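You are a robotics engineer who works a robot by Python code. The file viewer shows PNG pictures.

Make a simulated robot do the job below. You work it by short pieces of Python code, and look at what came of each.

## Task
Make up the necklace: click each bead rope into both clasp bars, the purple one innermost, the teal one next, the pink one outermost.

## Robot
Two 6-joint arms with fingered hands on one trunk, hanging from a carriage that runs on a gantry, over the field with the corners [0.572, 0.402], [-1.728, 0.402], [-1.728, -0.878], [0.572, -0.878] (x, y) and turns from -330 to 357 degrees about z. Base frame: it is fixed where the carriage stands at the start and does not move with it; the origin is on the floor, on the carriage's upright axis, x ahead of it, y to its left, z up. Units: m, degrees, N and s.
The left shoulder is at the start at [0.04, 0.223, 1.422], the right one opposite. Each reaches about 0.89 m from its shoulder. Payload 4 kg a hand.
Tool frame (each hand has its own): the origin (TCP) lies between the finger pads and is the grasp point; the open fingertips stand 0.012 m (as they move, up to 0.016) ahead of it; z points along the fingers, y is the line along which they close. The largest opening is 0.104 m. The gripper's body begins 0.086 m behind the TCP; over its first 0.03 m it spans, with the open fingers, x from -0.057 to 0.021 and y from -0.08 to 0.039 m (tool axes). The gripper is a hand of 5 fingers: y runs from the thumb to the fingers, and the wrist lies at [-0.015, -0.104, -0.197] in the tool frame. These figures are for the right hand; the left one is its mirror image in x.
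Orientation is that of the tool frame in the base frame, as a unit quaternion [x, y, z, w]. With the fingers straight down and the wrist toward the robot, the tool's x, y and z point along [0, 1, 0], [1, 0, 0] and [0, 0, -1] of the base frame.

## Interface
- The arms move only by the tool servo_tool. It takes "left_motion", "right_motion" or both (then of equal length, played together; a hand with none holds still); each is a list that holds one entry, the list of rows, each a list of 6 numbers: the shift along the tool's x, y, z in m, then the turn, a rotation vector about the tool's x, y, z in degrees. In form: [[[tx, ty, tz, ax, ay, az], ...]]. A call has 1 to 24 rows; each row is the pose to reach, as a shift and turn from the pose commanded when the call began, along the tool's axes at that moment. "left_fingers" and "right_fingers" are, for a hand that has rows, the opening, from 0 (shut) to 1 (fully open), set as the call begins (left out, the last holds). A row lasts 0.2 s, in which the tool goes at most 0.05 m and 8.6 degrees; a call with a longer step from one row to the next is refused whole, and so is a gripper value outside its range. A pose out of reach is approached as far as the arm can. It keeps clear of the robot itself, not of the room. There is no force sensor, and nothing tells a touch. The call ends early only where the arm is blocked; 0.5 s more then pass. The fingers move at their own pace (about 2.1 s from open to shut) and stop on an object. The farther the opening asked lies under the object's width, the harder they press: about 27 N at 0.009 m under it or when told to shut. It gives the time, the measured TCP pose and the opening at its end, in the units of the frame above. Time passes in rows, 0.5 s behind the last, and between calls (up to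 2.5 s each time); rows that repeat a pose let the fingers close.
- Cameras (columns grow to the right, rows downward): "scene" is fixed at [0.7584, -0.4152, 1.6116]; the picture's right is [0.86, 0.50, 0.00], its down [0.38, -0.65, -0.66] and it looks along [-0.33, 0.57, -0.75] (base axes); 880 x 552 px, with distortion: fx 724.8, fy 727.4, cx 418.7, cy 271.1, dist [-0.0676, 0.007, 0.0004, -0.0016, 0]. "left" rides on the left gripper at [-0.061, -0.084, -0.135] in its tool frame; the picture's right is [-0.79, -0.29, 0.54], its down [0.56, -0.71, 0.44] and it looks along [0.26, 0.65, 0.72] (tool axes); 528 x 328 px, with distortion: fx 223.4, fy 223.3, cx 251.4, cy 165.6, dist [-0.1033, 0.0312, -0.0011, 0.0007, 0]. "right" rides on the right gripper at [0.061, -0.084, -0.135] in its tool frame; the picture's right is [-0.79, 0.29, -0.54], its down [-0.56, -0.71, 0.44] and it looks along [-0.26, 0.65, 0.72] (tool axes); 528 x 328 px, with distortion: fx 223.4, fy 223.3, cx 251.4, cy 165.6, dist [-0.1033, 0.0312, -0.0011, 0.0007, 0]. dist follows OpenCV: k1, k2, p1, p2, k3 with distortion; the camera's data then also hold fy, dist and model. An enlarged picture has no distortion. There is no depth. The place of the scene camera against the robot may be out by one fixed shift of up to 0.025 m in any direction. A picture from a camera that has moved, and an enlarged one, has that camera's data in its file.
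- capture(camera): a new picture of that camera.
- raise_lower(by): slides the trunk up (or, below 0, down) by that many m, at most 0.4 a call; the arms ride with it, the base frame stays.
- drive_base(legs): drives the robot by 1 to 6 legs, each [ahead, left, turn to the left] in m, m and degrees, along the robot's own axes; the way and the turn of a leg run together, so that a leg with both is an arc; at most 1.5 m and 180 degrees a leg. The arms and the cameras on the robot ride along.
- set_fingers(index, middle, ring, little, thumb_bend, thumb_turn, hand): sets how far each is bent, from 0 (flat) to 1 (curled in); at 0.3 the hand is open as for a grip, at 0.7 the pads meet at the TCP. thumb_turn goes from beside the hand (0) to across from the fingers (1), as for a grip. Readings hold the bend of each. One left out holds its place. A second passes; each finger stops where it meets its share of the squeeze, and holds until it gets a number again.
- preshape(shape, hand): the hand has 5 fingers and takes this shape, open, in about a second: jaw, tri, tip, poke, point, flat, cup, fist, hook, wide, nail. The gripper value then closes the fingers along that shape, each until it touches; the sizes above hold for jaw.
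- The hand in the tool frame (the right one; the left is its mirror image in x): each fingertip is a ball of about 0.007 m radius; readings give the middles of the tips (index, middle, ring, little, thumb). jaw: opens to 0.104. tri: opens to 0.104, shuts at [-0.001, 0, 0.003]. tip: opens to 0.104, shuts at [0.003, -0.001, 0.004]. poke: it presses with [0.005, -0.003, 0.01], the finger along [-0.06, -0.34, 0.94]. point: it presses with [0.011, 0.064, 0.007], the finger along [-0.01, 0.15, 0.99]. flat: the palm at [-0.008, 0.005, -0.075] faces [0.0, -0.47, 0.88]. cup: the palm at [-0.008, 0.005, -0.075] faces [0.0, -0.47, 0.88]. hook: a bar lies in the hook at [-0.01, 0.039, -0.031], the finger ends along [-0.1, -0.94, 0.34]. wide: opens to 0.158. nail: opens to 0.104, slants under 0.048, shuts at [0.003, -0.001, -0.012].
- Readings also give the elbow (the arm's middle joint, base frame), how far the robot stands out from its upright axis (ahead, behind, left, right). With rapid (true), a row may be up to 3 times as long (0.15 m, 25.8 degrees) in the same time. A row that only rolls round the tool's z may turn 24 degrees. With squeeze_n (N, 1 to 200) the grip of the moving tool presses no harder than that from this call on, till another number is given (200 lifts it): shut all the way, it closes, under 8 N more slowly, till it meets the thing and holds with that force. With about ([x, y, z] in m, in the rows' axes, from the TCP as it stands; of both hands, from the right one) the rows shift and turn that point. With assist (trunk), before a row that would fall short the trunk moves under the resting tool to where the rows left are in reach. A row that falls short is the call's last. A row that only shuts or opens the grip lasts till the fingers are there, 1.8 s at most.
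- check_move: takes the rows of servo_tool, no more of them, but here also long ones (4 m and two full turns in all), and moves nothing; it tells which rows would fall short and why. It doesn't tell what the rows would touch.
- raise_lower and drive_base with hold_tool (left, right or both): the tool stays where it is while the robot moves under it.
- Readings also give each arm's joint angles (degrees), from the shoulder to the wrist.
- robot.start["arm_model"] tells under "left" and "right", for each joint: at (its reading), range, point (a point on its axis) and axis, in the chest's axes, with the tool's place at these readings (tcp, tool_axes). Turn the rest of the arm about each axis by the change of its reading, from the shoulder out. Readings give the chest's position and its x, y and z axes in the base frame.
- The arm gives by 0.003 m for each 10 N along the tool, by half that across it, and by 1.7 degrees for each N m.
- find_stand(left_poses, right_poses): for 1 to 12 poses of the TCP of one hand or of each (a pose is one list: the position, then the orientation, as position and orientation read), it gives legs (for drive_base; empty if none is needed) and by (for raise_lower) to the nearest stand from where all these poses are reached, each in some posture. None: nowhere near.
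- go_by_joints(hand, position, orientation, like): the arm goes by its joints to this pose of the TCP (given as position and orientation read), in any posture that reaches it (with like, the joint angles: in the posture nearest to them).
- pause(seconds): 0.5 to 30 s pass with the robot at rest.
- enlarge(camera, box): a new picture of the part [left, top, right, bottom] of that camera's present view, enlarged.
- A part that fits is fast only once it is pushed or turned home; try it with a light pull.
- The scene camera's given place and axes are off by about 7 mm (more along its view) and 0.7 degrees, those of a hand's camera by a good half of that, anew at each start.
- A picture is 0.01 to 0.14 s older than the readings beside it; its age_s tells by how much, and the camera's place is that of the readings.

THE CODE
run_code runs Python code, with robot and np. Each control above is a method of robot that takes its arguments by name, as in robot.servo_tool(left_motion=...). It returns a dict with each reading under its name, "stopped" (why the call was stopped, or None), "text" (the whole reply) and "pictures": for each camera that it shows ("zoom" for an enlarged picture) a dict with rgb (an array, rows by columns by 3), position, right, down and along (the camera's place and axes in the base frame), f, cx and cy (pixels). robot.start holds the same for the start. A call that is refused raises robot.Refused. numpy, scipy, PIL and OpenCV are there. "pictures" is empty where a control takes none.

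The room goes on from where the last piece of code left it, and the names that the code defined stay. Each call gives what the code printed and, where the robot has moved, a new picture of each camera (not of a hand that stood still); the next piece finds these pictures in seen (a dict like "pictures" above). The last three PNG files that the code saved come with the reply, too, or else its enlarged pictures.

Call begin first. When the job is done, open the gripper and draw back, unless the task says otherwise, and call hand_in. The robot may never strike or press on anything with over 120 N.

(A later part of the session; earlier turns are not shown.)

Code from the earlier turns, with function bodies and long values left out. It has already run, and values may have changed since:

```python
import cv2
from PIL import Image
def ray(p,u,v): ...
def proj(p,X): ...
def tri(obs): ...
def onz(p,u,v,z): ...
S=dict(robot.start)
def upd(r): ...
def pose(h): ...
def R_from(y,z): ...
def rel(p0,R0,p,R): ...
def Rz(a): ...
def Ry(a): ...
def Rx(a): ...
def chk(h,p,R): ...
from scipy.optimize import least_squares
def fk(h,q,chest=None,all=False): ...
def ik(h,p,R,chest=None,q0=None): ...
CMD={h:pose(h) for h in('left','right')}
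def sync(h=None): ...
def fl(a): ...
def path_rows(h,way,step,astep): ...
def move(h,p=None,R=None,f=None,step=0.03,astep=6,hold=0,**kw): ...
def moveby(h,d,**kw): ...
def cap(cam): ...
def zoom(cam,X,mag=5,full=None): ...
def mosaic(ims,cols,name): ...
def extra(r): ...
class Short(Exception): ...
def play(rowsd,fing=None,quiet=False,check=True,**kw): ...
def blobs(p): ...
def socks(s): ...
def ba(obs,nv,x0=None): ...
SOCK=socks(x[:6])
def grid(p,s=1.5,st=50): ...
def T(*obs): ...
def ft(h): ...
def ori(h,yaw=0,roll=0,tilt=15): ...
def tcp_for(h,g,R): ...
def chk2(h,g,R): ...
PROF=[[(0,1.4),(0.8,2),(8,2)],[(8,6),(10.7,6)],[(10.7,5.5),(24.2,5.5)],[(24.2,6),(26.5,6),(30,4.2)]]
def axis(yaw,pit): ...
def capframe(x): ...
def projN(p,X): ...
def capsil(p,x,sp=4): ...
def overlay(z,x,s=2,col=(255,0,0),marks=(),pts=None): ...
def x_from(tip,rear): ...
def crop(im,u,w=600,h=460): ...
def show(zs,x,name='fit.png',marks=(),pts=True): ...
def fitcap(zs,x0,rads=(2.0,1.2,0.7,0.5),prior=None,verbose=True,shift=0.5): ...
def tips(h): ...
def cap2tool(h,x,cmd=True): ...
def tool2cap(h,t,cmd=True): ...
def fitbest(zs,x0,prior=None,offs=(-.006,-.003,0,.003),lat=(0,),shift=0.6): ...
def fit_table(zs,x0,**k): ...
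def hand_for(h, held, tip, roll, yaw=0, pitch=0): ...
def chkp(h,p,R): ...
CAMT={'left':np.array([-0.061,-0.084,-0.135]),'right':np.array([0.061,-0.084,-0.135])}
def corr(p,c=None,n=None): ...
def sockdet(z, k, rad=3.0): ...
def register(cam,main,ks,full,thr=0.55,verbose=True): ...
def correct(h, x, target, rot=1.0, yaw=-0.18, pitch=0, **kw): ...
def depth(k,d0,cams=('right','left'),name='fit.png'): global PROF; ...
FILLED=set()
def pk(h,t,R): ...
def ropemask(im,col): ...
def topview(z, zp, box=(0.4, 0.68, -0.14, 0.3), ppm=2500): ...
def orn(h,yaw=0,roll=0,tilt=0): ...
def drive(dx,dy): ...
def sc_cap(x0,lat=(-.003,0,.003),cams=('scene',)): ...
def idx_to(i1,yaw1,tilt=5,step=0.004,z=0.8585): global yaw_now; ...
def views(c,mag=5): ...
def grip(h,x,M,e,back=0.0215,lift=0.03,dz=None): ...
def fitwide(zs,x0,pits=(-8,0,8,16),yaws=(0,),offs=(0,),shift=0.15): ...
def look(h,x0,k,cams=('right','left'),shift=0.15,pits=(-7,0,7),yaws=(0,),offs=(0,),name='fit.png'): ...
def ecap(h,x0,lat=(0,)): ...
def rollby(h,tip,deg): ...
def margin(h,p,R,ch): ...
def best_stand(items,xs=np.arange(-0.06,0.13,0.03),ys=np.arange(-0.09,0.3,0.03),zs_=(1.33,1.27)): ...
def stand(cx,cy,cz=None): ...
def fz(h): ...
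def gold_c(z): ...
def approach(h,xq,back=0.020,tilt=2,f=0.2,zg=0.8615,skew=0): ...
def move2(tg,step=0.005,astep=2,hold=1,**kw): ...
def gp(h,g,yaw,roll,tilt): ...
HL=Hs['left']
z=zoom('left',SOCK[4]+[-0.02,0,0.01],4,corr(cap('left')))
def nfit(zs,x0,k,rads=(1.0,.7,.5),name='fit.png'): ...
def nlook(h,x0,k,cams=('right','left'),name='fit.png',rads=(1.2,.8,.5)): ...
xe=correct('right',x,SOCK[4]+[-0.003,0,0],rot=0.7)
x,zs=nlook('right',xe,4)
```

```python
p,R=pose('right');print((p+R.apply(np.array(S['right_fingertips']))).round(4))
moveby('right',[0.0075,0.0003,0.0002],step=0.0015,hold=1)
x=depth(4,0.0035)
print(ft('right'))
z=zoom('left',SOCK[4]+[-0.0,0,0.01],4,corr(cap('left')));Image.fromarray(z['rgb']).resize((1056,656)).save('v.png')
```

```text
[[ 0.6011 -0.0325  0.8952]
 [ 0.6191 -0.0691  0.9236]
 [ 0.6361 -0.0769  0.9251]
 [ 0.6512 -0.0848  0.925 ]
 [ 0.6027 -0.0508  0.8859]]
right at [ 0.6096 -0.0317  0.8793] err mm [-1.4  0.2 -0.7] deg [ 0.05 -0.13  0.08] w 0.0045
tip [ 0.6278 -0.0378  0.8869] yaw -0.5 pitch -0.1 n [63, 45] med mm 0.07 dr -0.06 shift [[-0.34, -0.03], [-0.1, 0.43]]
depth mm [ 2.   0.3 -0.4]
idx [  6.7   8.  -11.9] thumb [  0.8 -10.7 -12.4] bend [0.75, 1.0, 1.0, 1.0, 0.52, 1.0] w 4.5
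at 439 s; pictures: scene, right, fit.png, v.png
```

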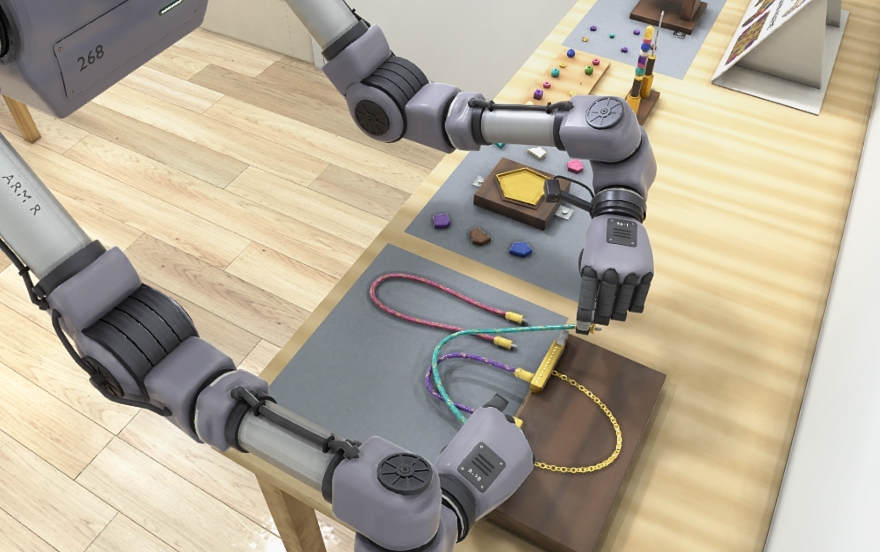

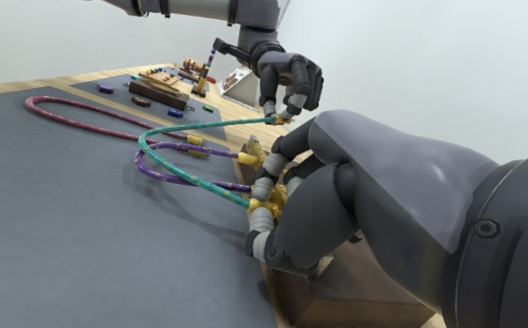

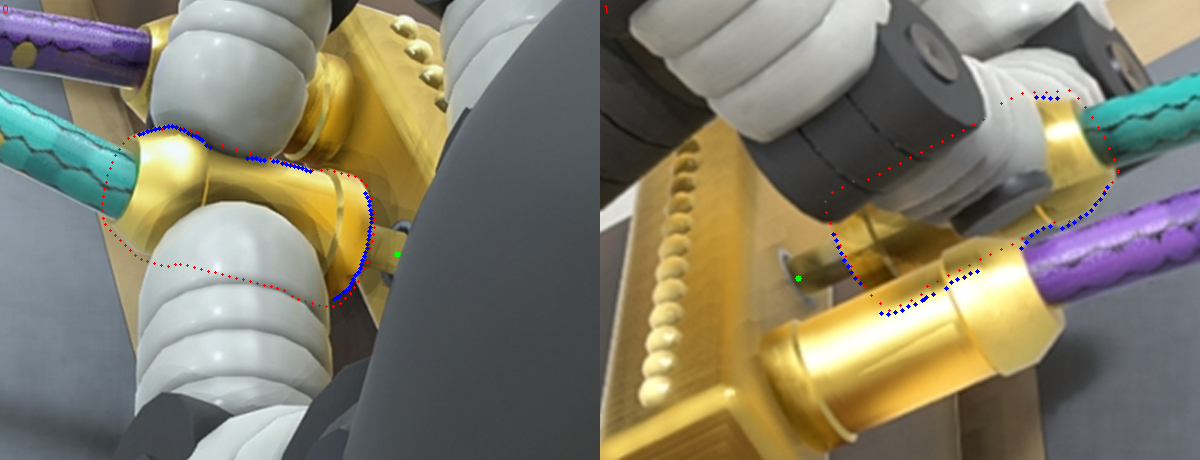

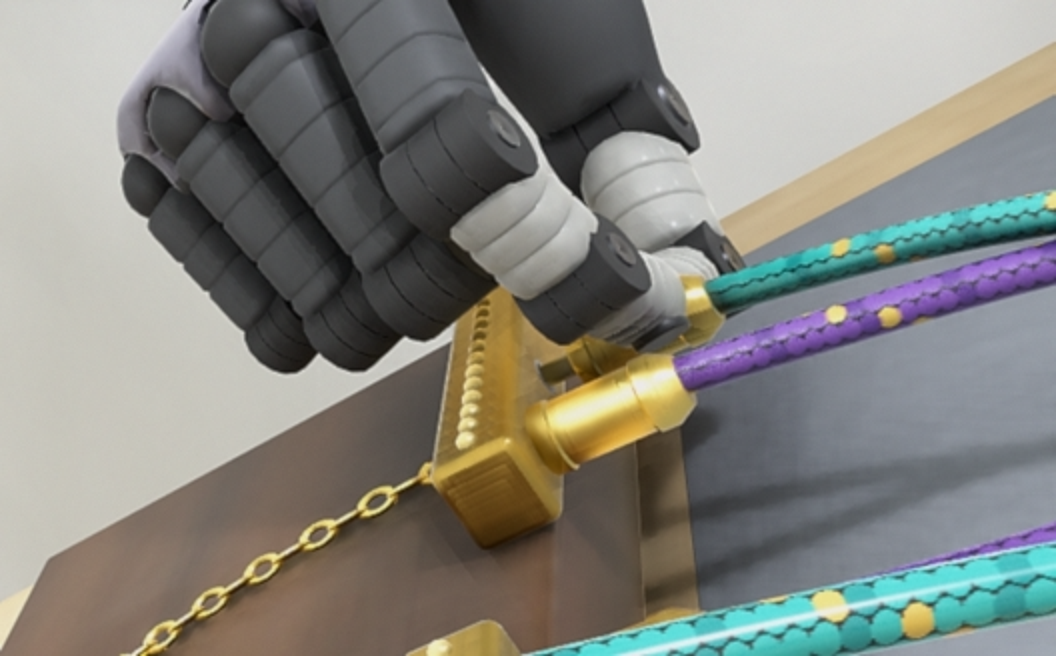

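```python
moveby('right',[0.003,0,0],step=0.001,hold=1)
x=depth(4,0.004,name='a.png');print(ft('right'))
moveby('right',[0.002,0,0],step=0.001,hold=1)
x=depth(4,0.005,name='b.png');print(ft('right'))
```

```text
right at [ 0.6129 -0.0307  0.8797] err mm [-1.1  1.2 -0.3] deg [ 0.04 -0.1  -0.03] w 0.0044
tip [ 0.6296 -0.0378  0.887 ] yaw -3.0 pitch 2.4 n [63, 43] med mm 0.07 dr -0.00 shift [[-0.21, -0.0], [-0.1, 0.2]]
depth mm [ 3.9  0.2 -0.3]
idx [  6.7   8.  -11.9] thumb [  0.8 -10.7 -12.4] bend [0.75, 1.0, 1.0, 1.0, 0.52, 1.0] w 4.4
right at [ 0.6138 -0.0319  0.8788] err mm [-2.2  0.  -1.2] deg [ 0.05 -0.13  0.08] w 0.0044
tip [ 0.6313 -0.0378  0.887 ] yaw -2.5 pitch 1.1 n [69, 49] med mm 0.05 dr 0.03 shift [[-0.17, -0.03], [-0.03, 0.27]]
depth mm [ 5.6  0.2 -0.3]
idx [  6.7   8.  -11.9] thumb [  1.8 -10.6 -12.4] bend [0.75, 1.0, 1.0, 1.0, 0.52, 1.0] w 4.4
at 441 s; pictures: scene, right, a.png, b.png
```

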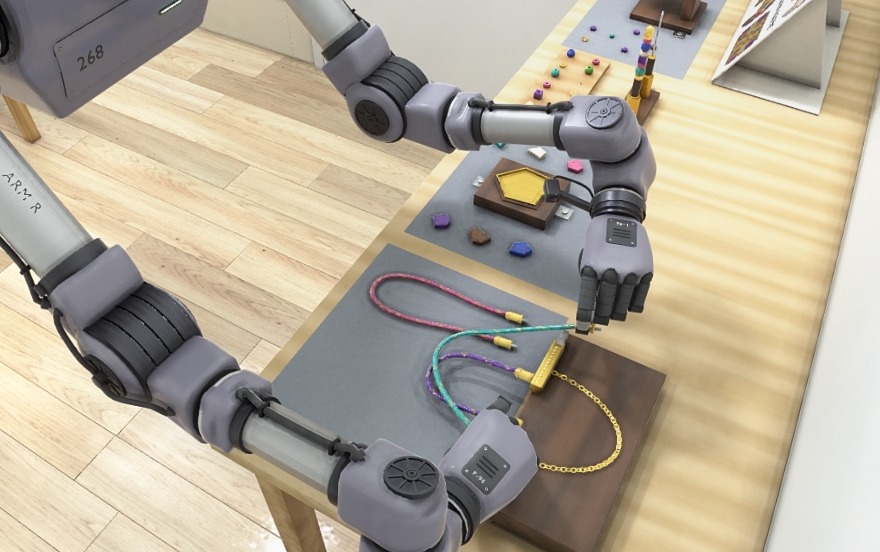

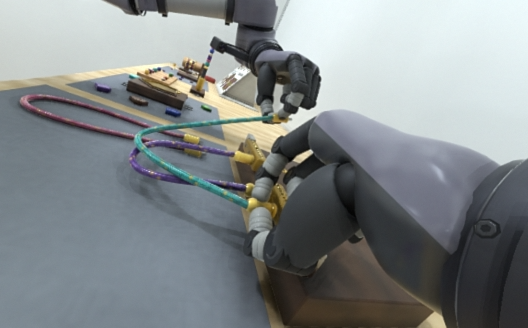

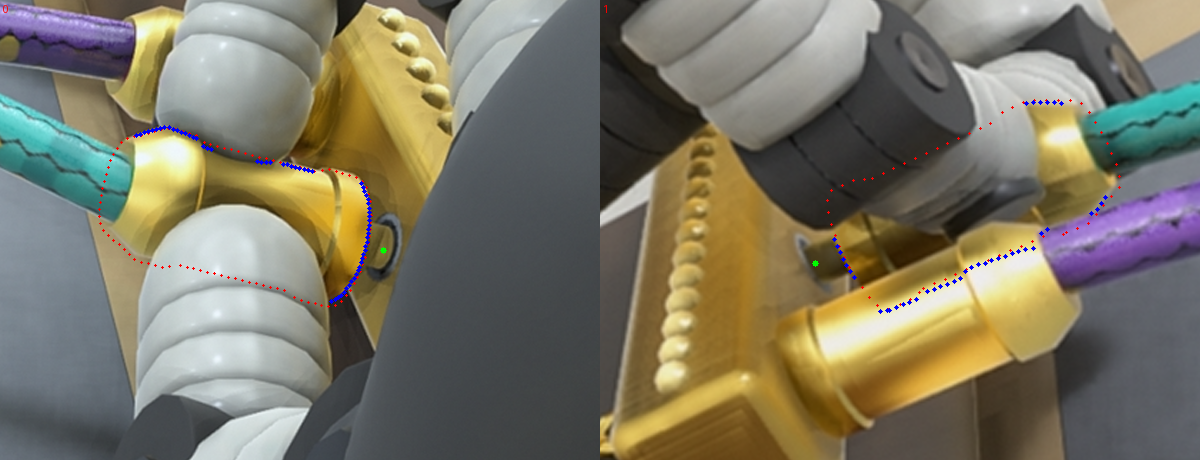

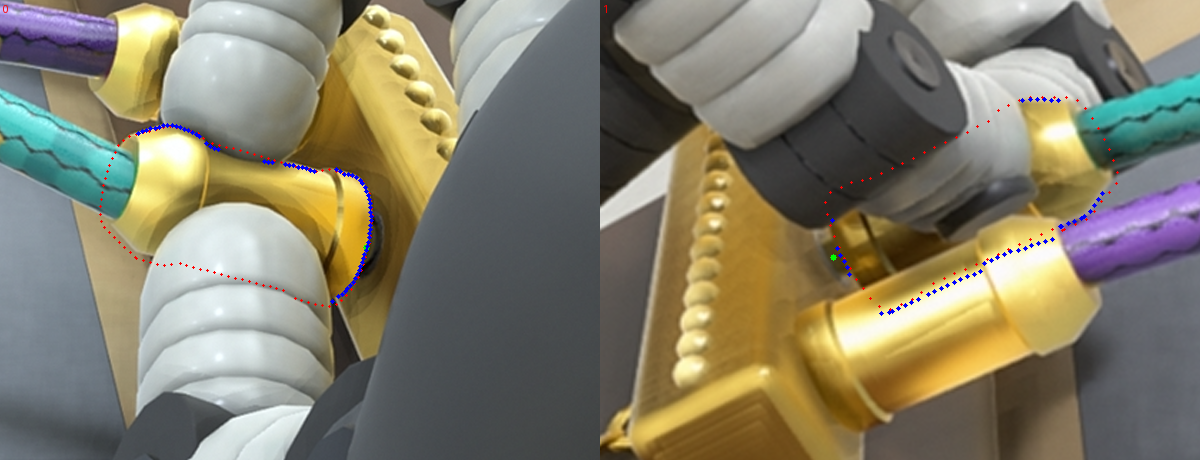

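```python
moveby('right',[0.002,0,0],step=0.001,hold=1)
x=depth(4,0.007,name='a.png');print(ft('right'))
moveby('right',[0.0025,0,0],step=0.001,hold=1)
x=depth(4,0.008,name='b.png');print(ft('right'))
```

```text
right at [ 0.6158 -0.0323  0.8805] err mm [-2.2 -0.4  0.5] deg [ 0.05 -0.13  0.08] w 0.0044
tip [ 0.633  -0.0379  0.887 ] yaw -3.9 pitch 1.2 n [64, 38] med mm 0.07 dr 0.11 shift [[0.03, 0.02], [0.1, 0.18]]
depth mm [ 7.2  0.1 -0.2]
idx [  6.7   8.  -11.9] thumb [  1.8 -10.6 -12.4] bend [0.75, 1.0, 1.0, 1.0, 0.52, 1.0] w 4.4
right at [ 0.6162 -0.0326  0.8803] err mm [-4.3 -0.7  0.3] deg [0.08 0.05 0.25] w 0.0046
tip [ 0.6343 -0.0378  0.8869] yaw -3.5 pitch 0.7 n [49, 46] med mm 0.10 dr -0.12 shift [[-0.3, 0.04], [-0.16, 0.18]]
depth mm [ 8.6  0.2 -0.3]
idx [  6.7   8.  -11.9] thumb [  0.8 -10.3 -13. ] bend [0.75, 1.0, 1.0, 1.0, 0.52, 1.0] w 4.6
at 442 s; pictures: scene, a.png, b.png
```

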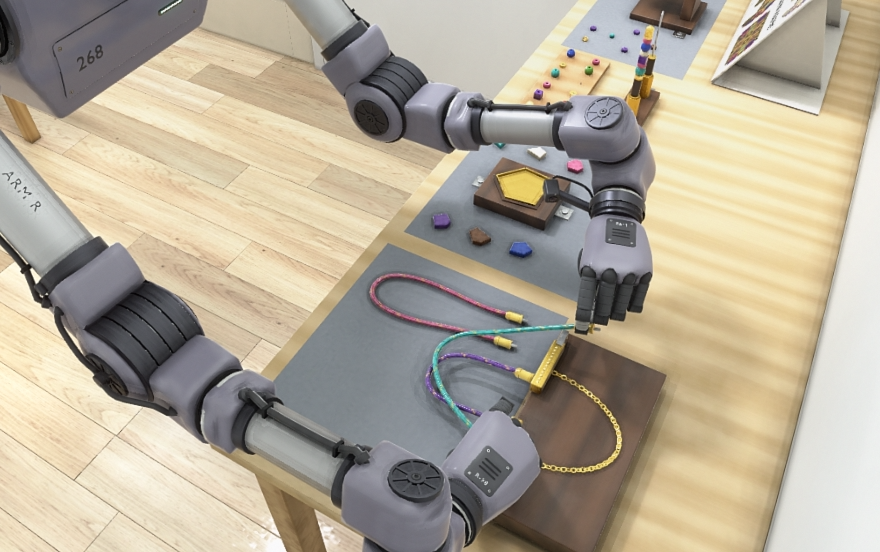

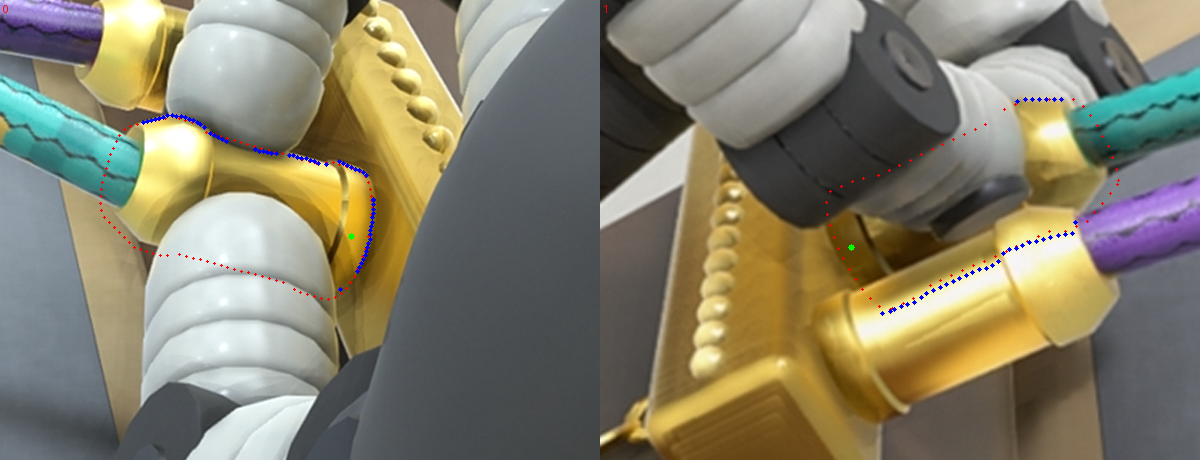

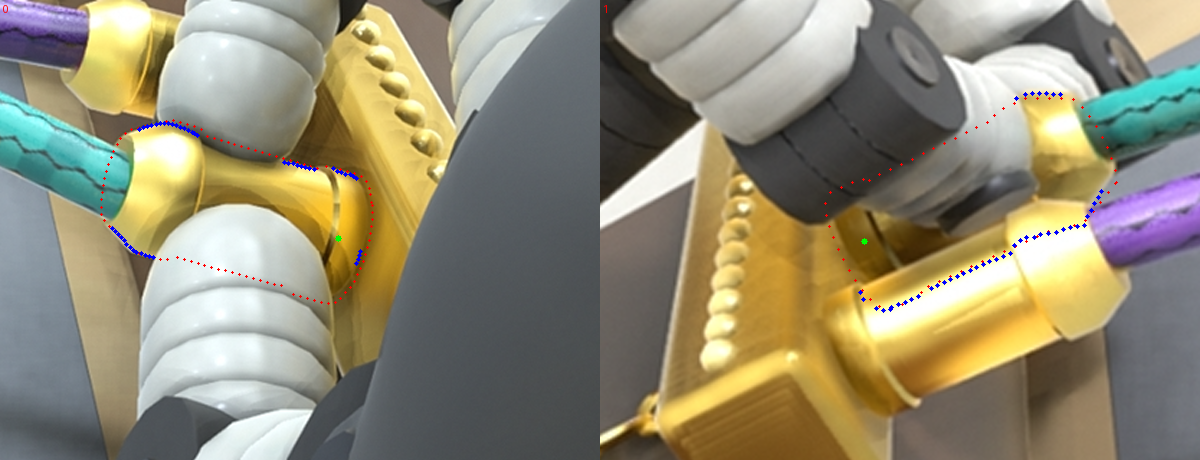

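```python
zA=zoom('left',SOCK[4]+[-0.01,0,0],6,corr(cap('left')))
moveby('right',[-0.003,0,0],step=0.001,hold=0)
move('right',f=0,squeeze_n=5,hold=2)
moveby('right',[-0.0045,0,0],step=0.001,hold=1)
x=depth(4,0.008,name='a.png');print(ft('right'))
zB=zoom('left',SOCK[4]+[-0.01,0,0],6,corr(cap('left')))
mosaic([cv2.resize(z['rgb'],None,fx=1.6,fy=1.6) for z in (zA,zB)],2,'v.png')
```

```text
right at [ 0.6158 -0.0327  0.8803] err mm [-1.7 -0.8  0.3] deg [-0.09  0.01  0.02] w 0.0047
right at [ 0.6162 -0.0323  0.8804] err mm [-1.3 -0.4  0.4] deg [-0.07  0.09  0.16] w 0.0055
right at [ 0.6146 -0.0327  0.8799] err mm [ 1.6 -0.8 -0.1] deg [-0.09  0.01  0.02] w 0.0061
tip [ 0.6345 -0.0379  0.8868] yaw -3.7 pitch 1.5 n [54, 47] med mm 0.13 dr -0.15 shift [[0.01, 0.02], [0.22, 0.36]]
depth mm [ 8.8  0.1 -0.4]
idx [  6.7   8.  -11.9] thumb [ -0.3 -12.  -12.8] bend [0.75, 1.0, 1.0, 1.0, 0.5, 1.0] w 6.1
at 446 s; pictures: scene, a.png, v.png
```

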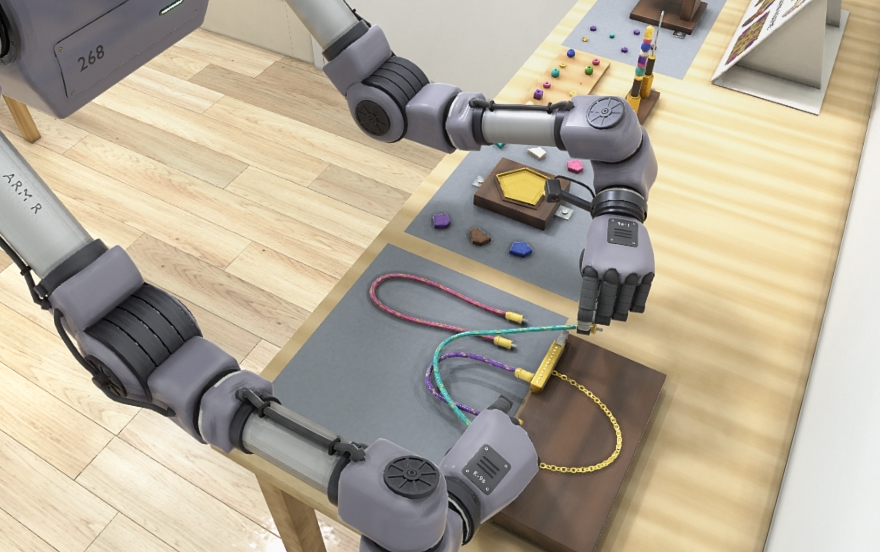

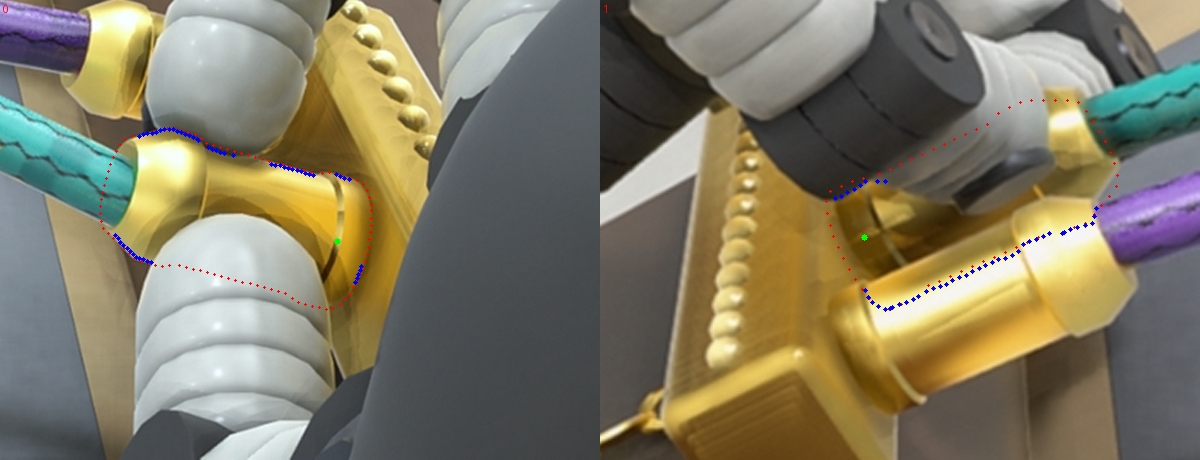

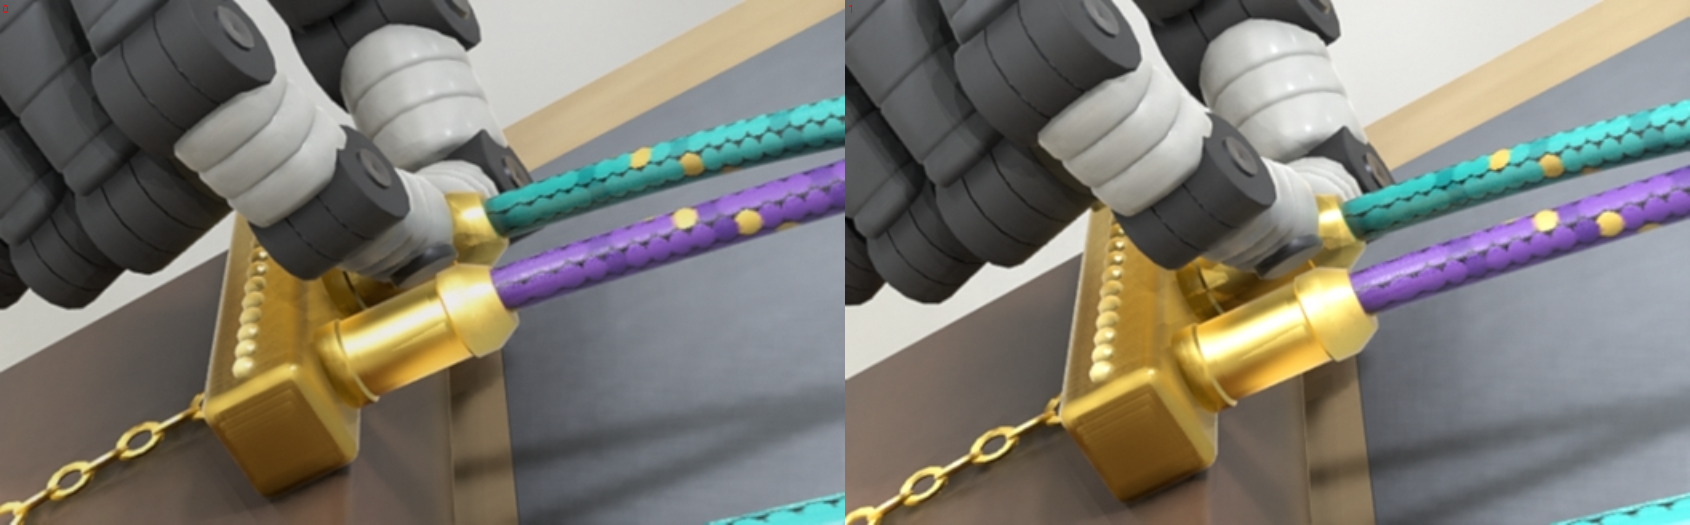

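```python
FILLED.add(4)
def release(h,f=0.18):
    s=1 if h=='right' else -1
    moveby(h,[0.0015,0,0],step=0.001,quiet=True)
    p,R=CMD[h]
    move(h,p+R.apply([0,-0.001,-0.001]),f=f,hold=4,squeeze_n=5,step=0.0005);print(ft(h))
    p,R=CMD[h]
    move(h,p+R.apply([0,-0.0005,-0.014])+[-0.003,0,0],step=0.002,hold=1);print(ft(h))
release('right')
zB=zoom('left',SOCK[4]+[-0.01,0,0.005],5,corr(cap('left')));z2=zoom('right',SOCK[4]+[-0.01,0,0.005],5,corr(cap('right')))
mosaic([cv2.resize(z['rgb'],None,fx=1.6,fy=1.6) for z in (zB,z2)],2,'v.png')
```

```text
right at [ 0.6156 -0.0332  0.8804] err mm [1.3 0.1 0. ] deg [ 0.06 -0.02  0.11] w 0.0196
idx [  7.1  16.4 -11.3] thumb [  1.2 -17.9 -12.8] bend [0.72, 0.93, 0.95, 0.96, 0.5, 1.0] w 19.6
right at [ 0.6132 -0.0417  0.8924] err mm [ 0.4 -0.4  0.6] deg [ 0.06 -0.02  0.11] w 0.0196
idx [  7.1  16.4 -11.3] thumb [  1.2 -17.9 -12.8] bend [0.72, 0.93, 0.95, 0.96, 0.5, 1.0] w 19.6
at 451 s; pictures: scene, right, v.png
```

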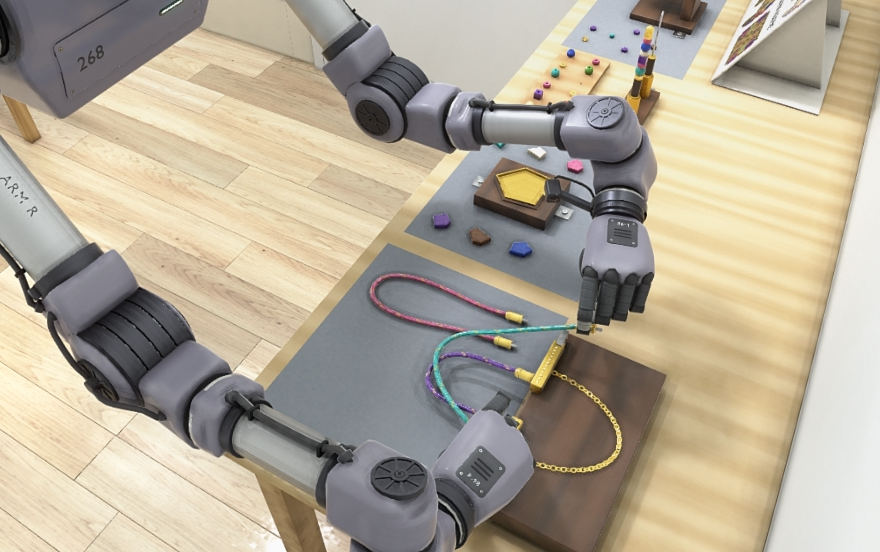

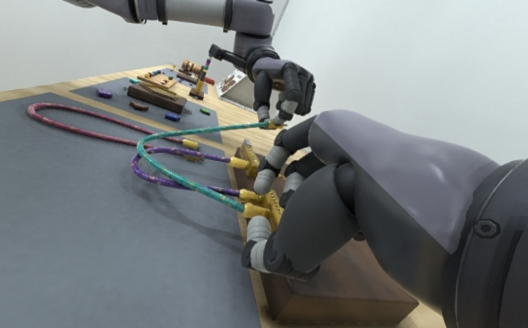

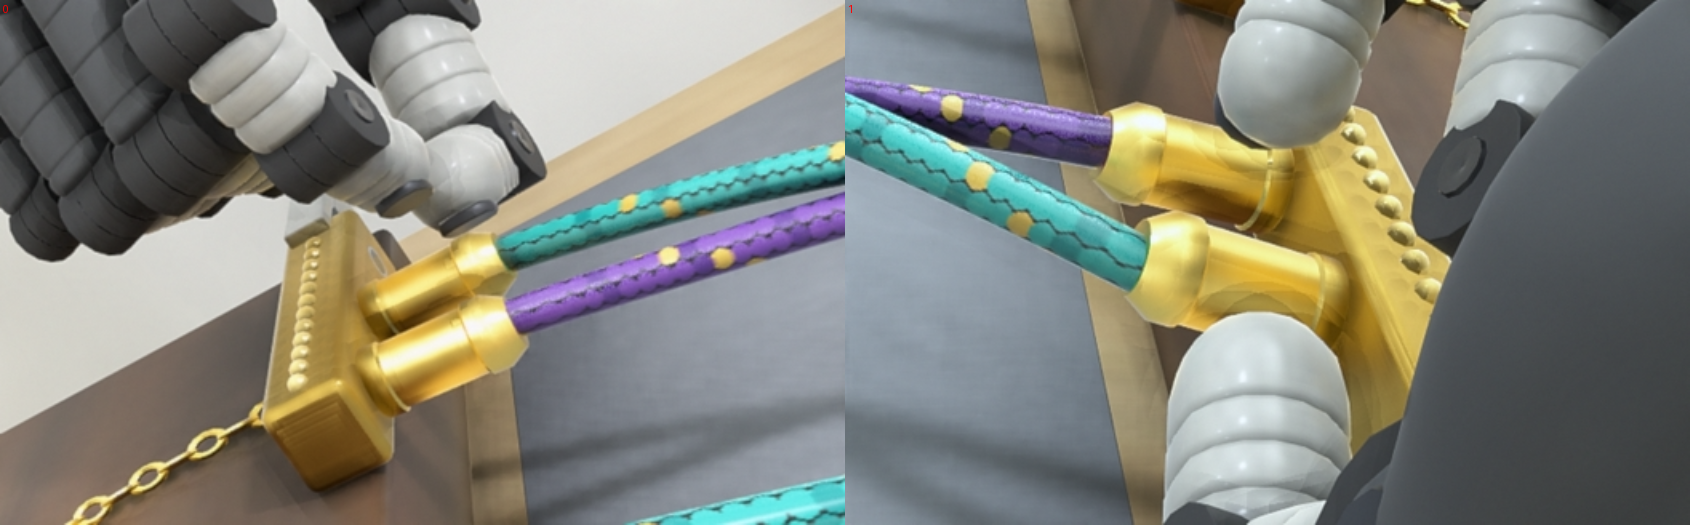

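```python
moveby('right',[0,-0.01,0.04],step=0.008,quiet=True)
RRv=orn('right',0,35,10);pRv=tcp_for('right',np.array([0.672,-0.065,0.952]),RRv)
cam=pRv+RRv.apply(CAMT['right']);d=cam-SOCK[1];print('cam',cam,'elev',np.degrees(np.arctan2(d[2],np.hypot(d[0],d[1]))))
move('right',pRv,RRv,step=0.01,astep=3,hold=1)
pA,RA=hand_for('left',HL,SOCK[1]+[-0.012,0.006,0.040],33,yaw=3)
print(chkp('left',pA,RA))
move('left',pA,RA,step=0.004,astep=2,hold=1,squeeze_n=16)
x0=tool2cap('left',HL,False)
x,zs=look('left',x0,1,cams=('left','right'),pits=(-7,0,7),yaws=(-5,0,5))
HL=cap2tool('left',x,False);print(HL)
```

```text
cam [ 0.5766 -0.181   1.0021] elev 23.219162772315425
right at [ 0.6785 -0.0581  0.9436] err mm [ 0.1 -0.1  0.8] deg [ 0.11  0.14 -0.1 ] w 0.0196
('every row is in reach', (array([ 32.2,  -4. ,   0. ,  77.9,  63.3, -89.7, -53. ]), 0.0))
left at [0.5998 0.0801 0.9202] err mm [-0.5 -1.2  0.1] deg [-0.19 -0.06  0.02] w 0.0043
left sockets [(5, 0.6)] shift mm [ 0.1  0.6 -1.3] deg [0.05 0.01 0.01] res [0.1 0.3]
right sockets [(5, 0.75)] shift mm [0.6 0.6 0.9] deg [ 0.01  0.   -0.01] res [ 0.1 -0.1]
tip [0.6154 0.0883 0.9271] yaw 2.7 pitch 0.6 n [98, 92] med mm 0.07 dr -0.16 shift [[0.17, 0.07], [0.16, -0.06]]
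tip - socket mm [-10.7   6.2  39.9] idx [ -6.9   7.3 -11.7] thumb [  0.  -11.  -14.1] bend [0.75, 1.0, 1.0, 1.0, 0.5, 1.0] w 4.3
(array([ 0.0149,  0.0019, -0.0116]), array([ 0.9503,  0.2876, -0.1189]))
at 459 s; pictures: scene, right, left, fit.png
```

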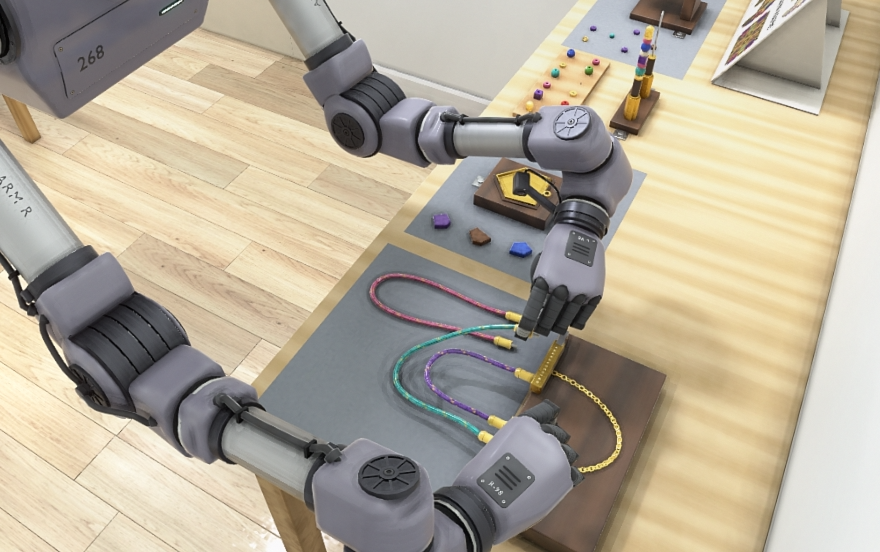

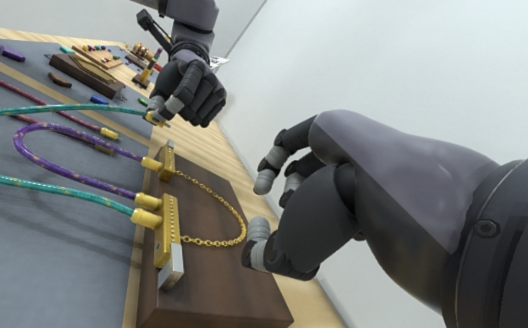

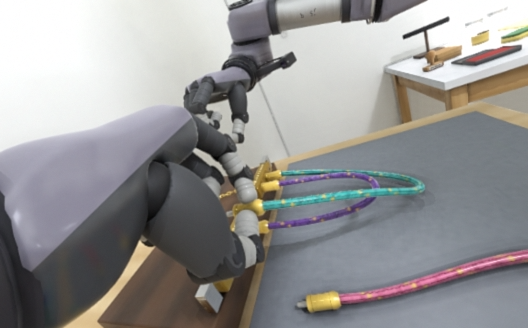

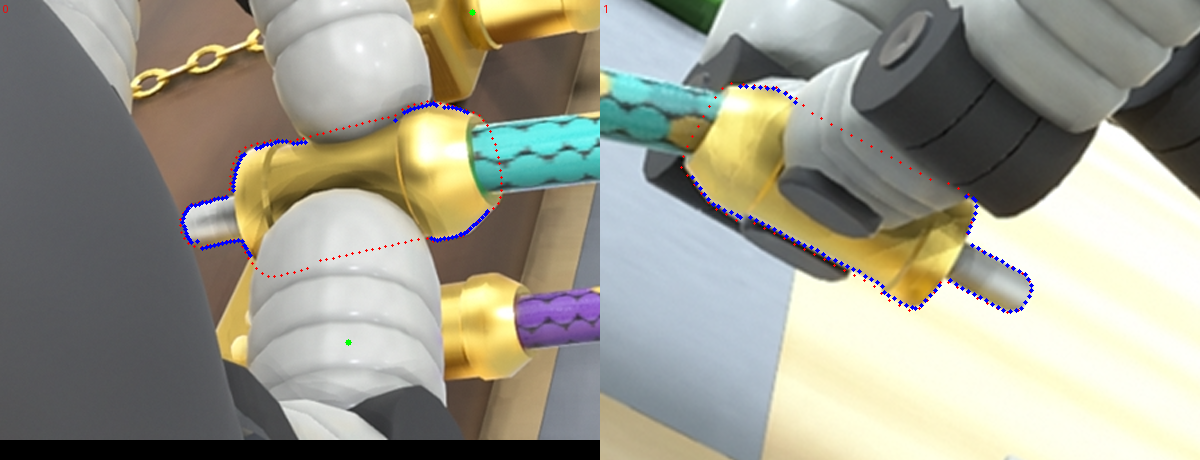

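```python
xe=correct('left',x,SOCK[1]+[-0.010,0.002,0.015],step=0.004)
x,zs=nlook('left',xe,1,cams=('left','right'),name='a.png',rads=(2,1.2,.7,.5))
xe=correct('left',x,SOCK[1]+[-0.008,0.0003,0.0])
x,zs=nlook('left',xe,1,cams=('left','right'),name='b.png')
```

```text
left at [0.6001 0.0769 0.8961] err mm [-0.4 -1.   0.8] deg [-0.05 -0.04  0.28] w 0.0042
left sockets [] shift mm [0. 0. 0.] deg [0. 0. 0.] res []
right sockets [(5, 0.75)] shift mm [0.5 0.6 0.9] deg [ 0.01  0.   -0.01] res [ 0.1 -0.1]
tip [0.6176 0.0842 0.9029] yaw -0.3 pitch -0.7 n [76, 82] med mm 0.09 dr -0.14 shift [[0.23, 0.03], [0.2, -0.02]]
tip - socket mm [-8.5  2.1 15.7]
idx [ -6.9   7.3 -11.7] thumb [  0.  -11.  -14.1] bend [0.75, 1.0, 1.0, 1.0, 0.5, 1.0] w 4.2
left at [0.6005 0.0765 0.8809] err mm [-0.7  0.4  1.4] deg [-0.23 -0.06  0.04] w 0.0042
left sockets [] shift mm [0. 0. 0.] deg [0. 0. 0.] res []
right sockets [(5, 0.75)] shift mm [0.6 0.5 0.9] deg [ 0.01  0.   -0.01] res [ 0.1 -0.1]
tip [0.6179 0.0827 0.8878] yaw -0.2 pitch -0.3 n [104, 67] med mm 0.08 dr -0.11 shift [[0.08, 0.05], [0.09, -0.04]]
tip - socket mm [-8.2  0.6  0.5]
idx [ -6.9   7.3 -11.7] thumb [  0.  -11.  -14.1] bend [0.75, 1.0, 1.0, 1.0, 0.5, 1.0] w 4.2
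at 463 s; pictures: scene, left, a.png, b.png
```

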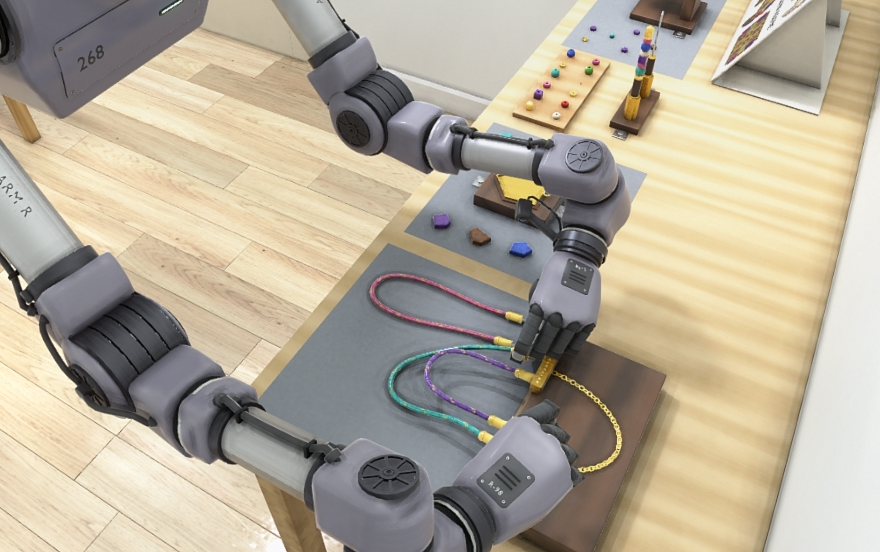

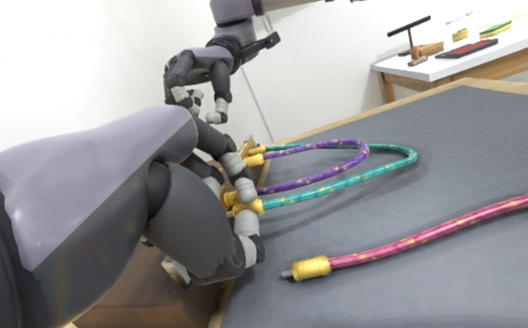

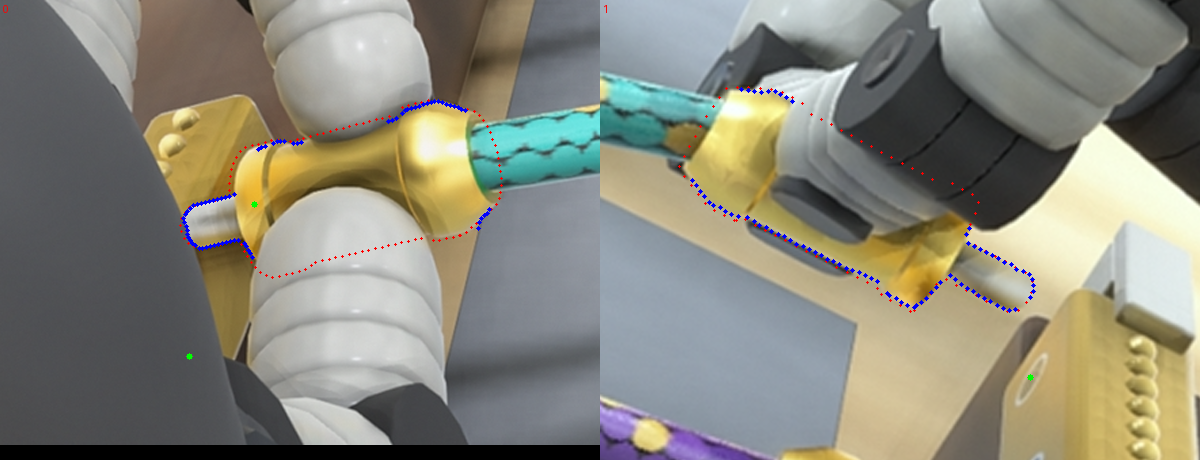

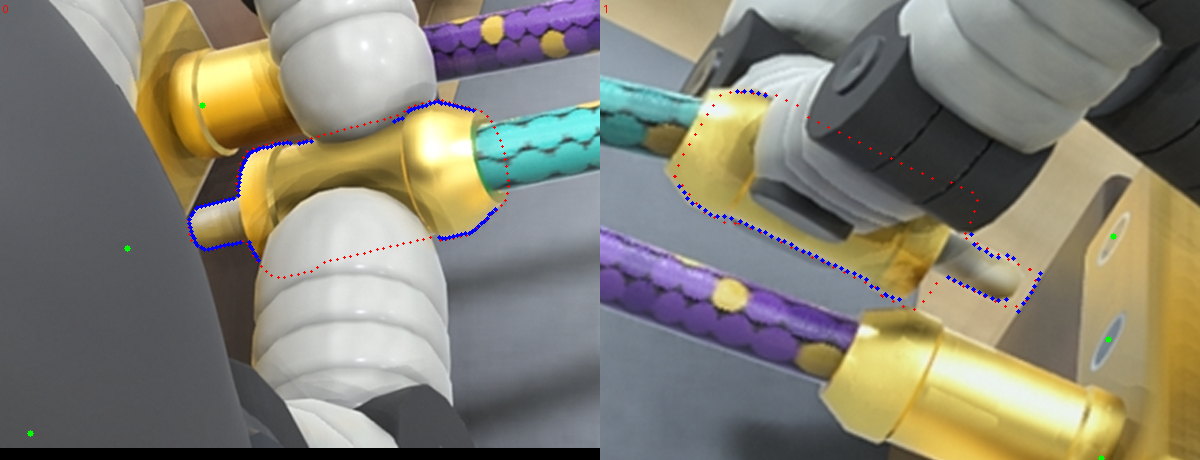

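```python
def regcap(z,k,name=None):
    global PROF
    P0=PROF;PROF=[[(7.9,2),(8,2)]]+P0[1:];xk=np.r_[SOCK[k]+[0.008,0,0],-0.003,0]
    try:
        fitcap([z],xk,rads=(2,1.5,1,.6,.5),prior=[1e-6,1e-6,1e-6,1e-4,1e-4],shift=3,verbose=False)
        sh=fitcap.sh[0].copy();pts=fitcap.pts[0]
        p=corr(z);c=SOCK[k]-[0.008,0,0];sc=p['f']/((c-p['position'])@p['along'])/1000;u=proj(p,c)+sh*sc
        n0=z.get('n',np.zeros(6))
        s=least_squares(lambda d:np.r_[(proj(corr(z,n=n0+np.r_[d,0,0,0]),c)-u)*10,d/.001],np.zeros(3),x_scale=.001)
        z['n']=n0+np.r_[s.x,0,0,0];print(z['cam'],'reg on cap',k,'shift',sh.round(2),'n pts',len(pts))
        return overlay(z,xk,2,pts=pts)
    finally: PROF=P0
def look2(h,x0,k,kn,name='fit.png',rads=(1.2,.8,.5)):
    o='left' if h=='right' else 'right';c0=x0[:3]-0.005*axis(*x0[3:]);zs=[];ims=[]
    for c in (h,o):
        f=cap(c);z=zoom(c,(c0+SOCK[kn])/2 if c==h else c0,6,corr(f))
        if c==o: register(c,z,[j for j in range(6) if j not in FILLED],f,thr=0.45)
        else: ims.append(regcap(z,kn))
        zs.append(z)
    x=nfit(zs,x0,k,rads,name);print(ft(h));Image.fromarray(ims[0]).save('reg.png');return x,zs
x,zs=look2('left',x+[-0.001,0,0,0,0],1,2)
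```

```text
left reg on cap 2 shift [-0.48  0.29] n pts 65
right sockets [(5, 0.75)] shift mm [0.6 0.6 0.9] deg [ 0.01  0.   -0.01] res [ 0.1 -0.1]
tip [0.617  0.0829 0.8881] yaw 0.4 pitch -0.0 n [103, 79] med mm 0.06 dr -0.15 shift [[-0.16, -0.02], [-0.15, 0.0]]
tip - socket mm [-9.   0.8  0.8]
idx [ -6.9   7.3 -11.7] thumb [  0.  -11.  -14.1] bend [0.75, 1.0, 1.0, 1.0, 0.5, 1.0] w 4.2
at 463 s; pictures: fit.png, reg.png
```

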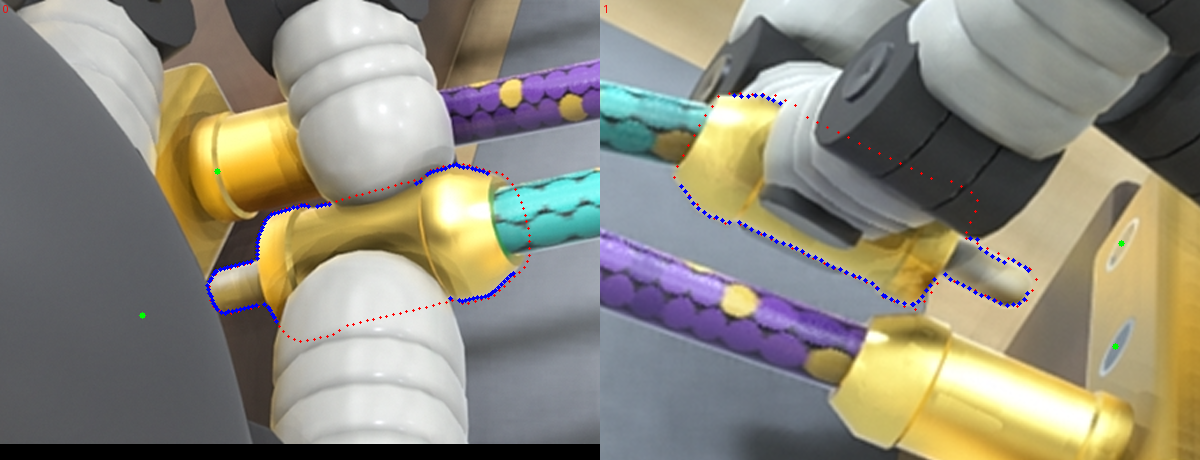

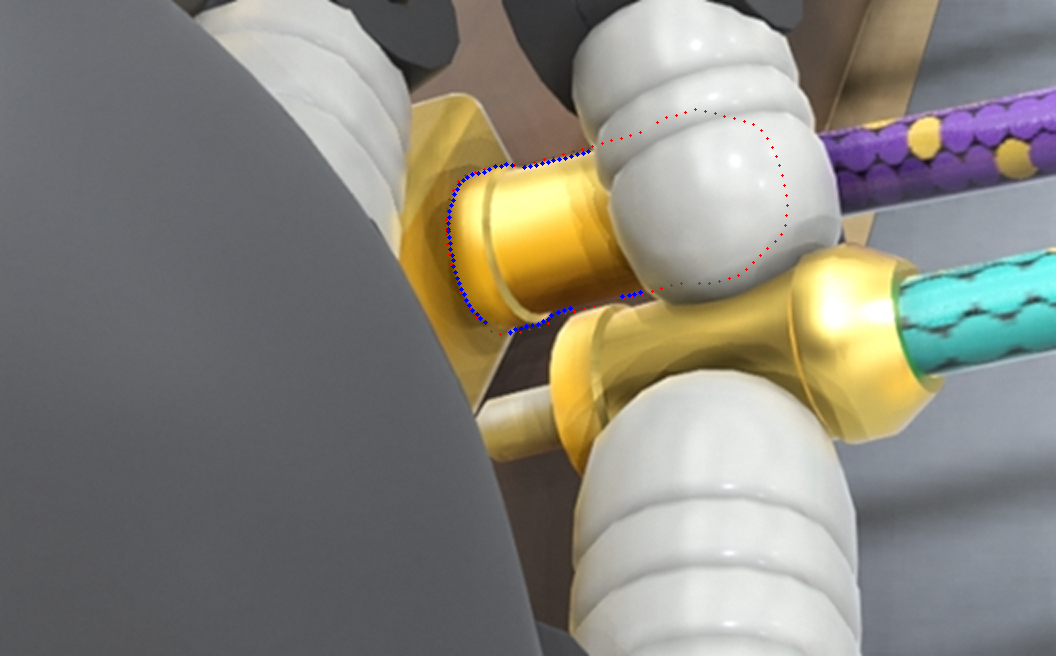

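```python
xe=correct('left',x,SOCK[1]+[-0.003,0,0],rot=0.7)
x,zs=look2('left',xe,1,2)
```

```text
left at [0.6078 0.0742 0.8792] err mm [ 0.6 -1.2  0.5] deg [-0.15 -0.04 -0.07] w 0.0042
left reg on cap 2 shift [1.02 0.4 ] n pts 41
right sockets [(1, 0.48), (5, 0.75)] shift mm [0.5 0.4 1. ] deg [0.01 0.01 0.02] res [-0.1 -0.1  0.2 -0. ]
tip [0.6242 0.0818 0.8862] yaw 0.5 pitch 0.6 n [102, 56] med mm 0.09 dr -0.11 shift [[-0.16, -0.02], [-0.16, -0.01]]
tip - socket mm [-1.9 -0.3 -1.1]
idx [ -6.9   7.3 -11.7] thumb [  0.  -11.  -14.1] bend [0.75, 1.0, 1.0, 1.0, 0.5, 1.0] w 4.2
at 464 s; pictures: scene, left, fit.png, reg.png
```

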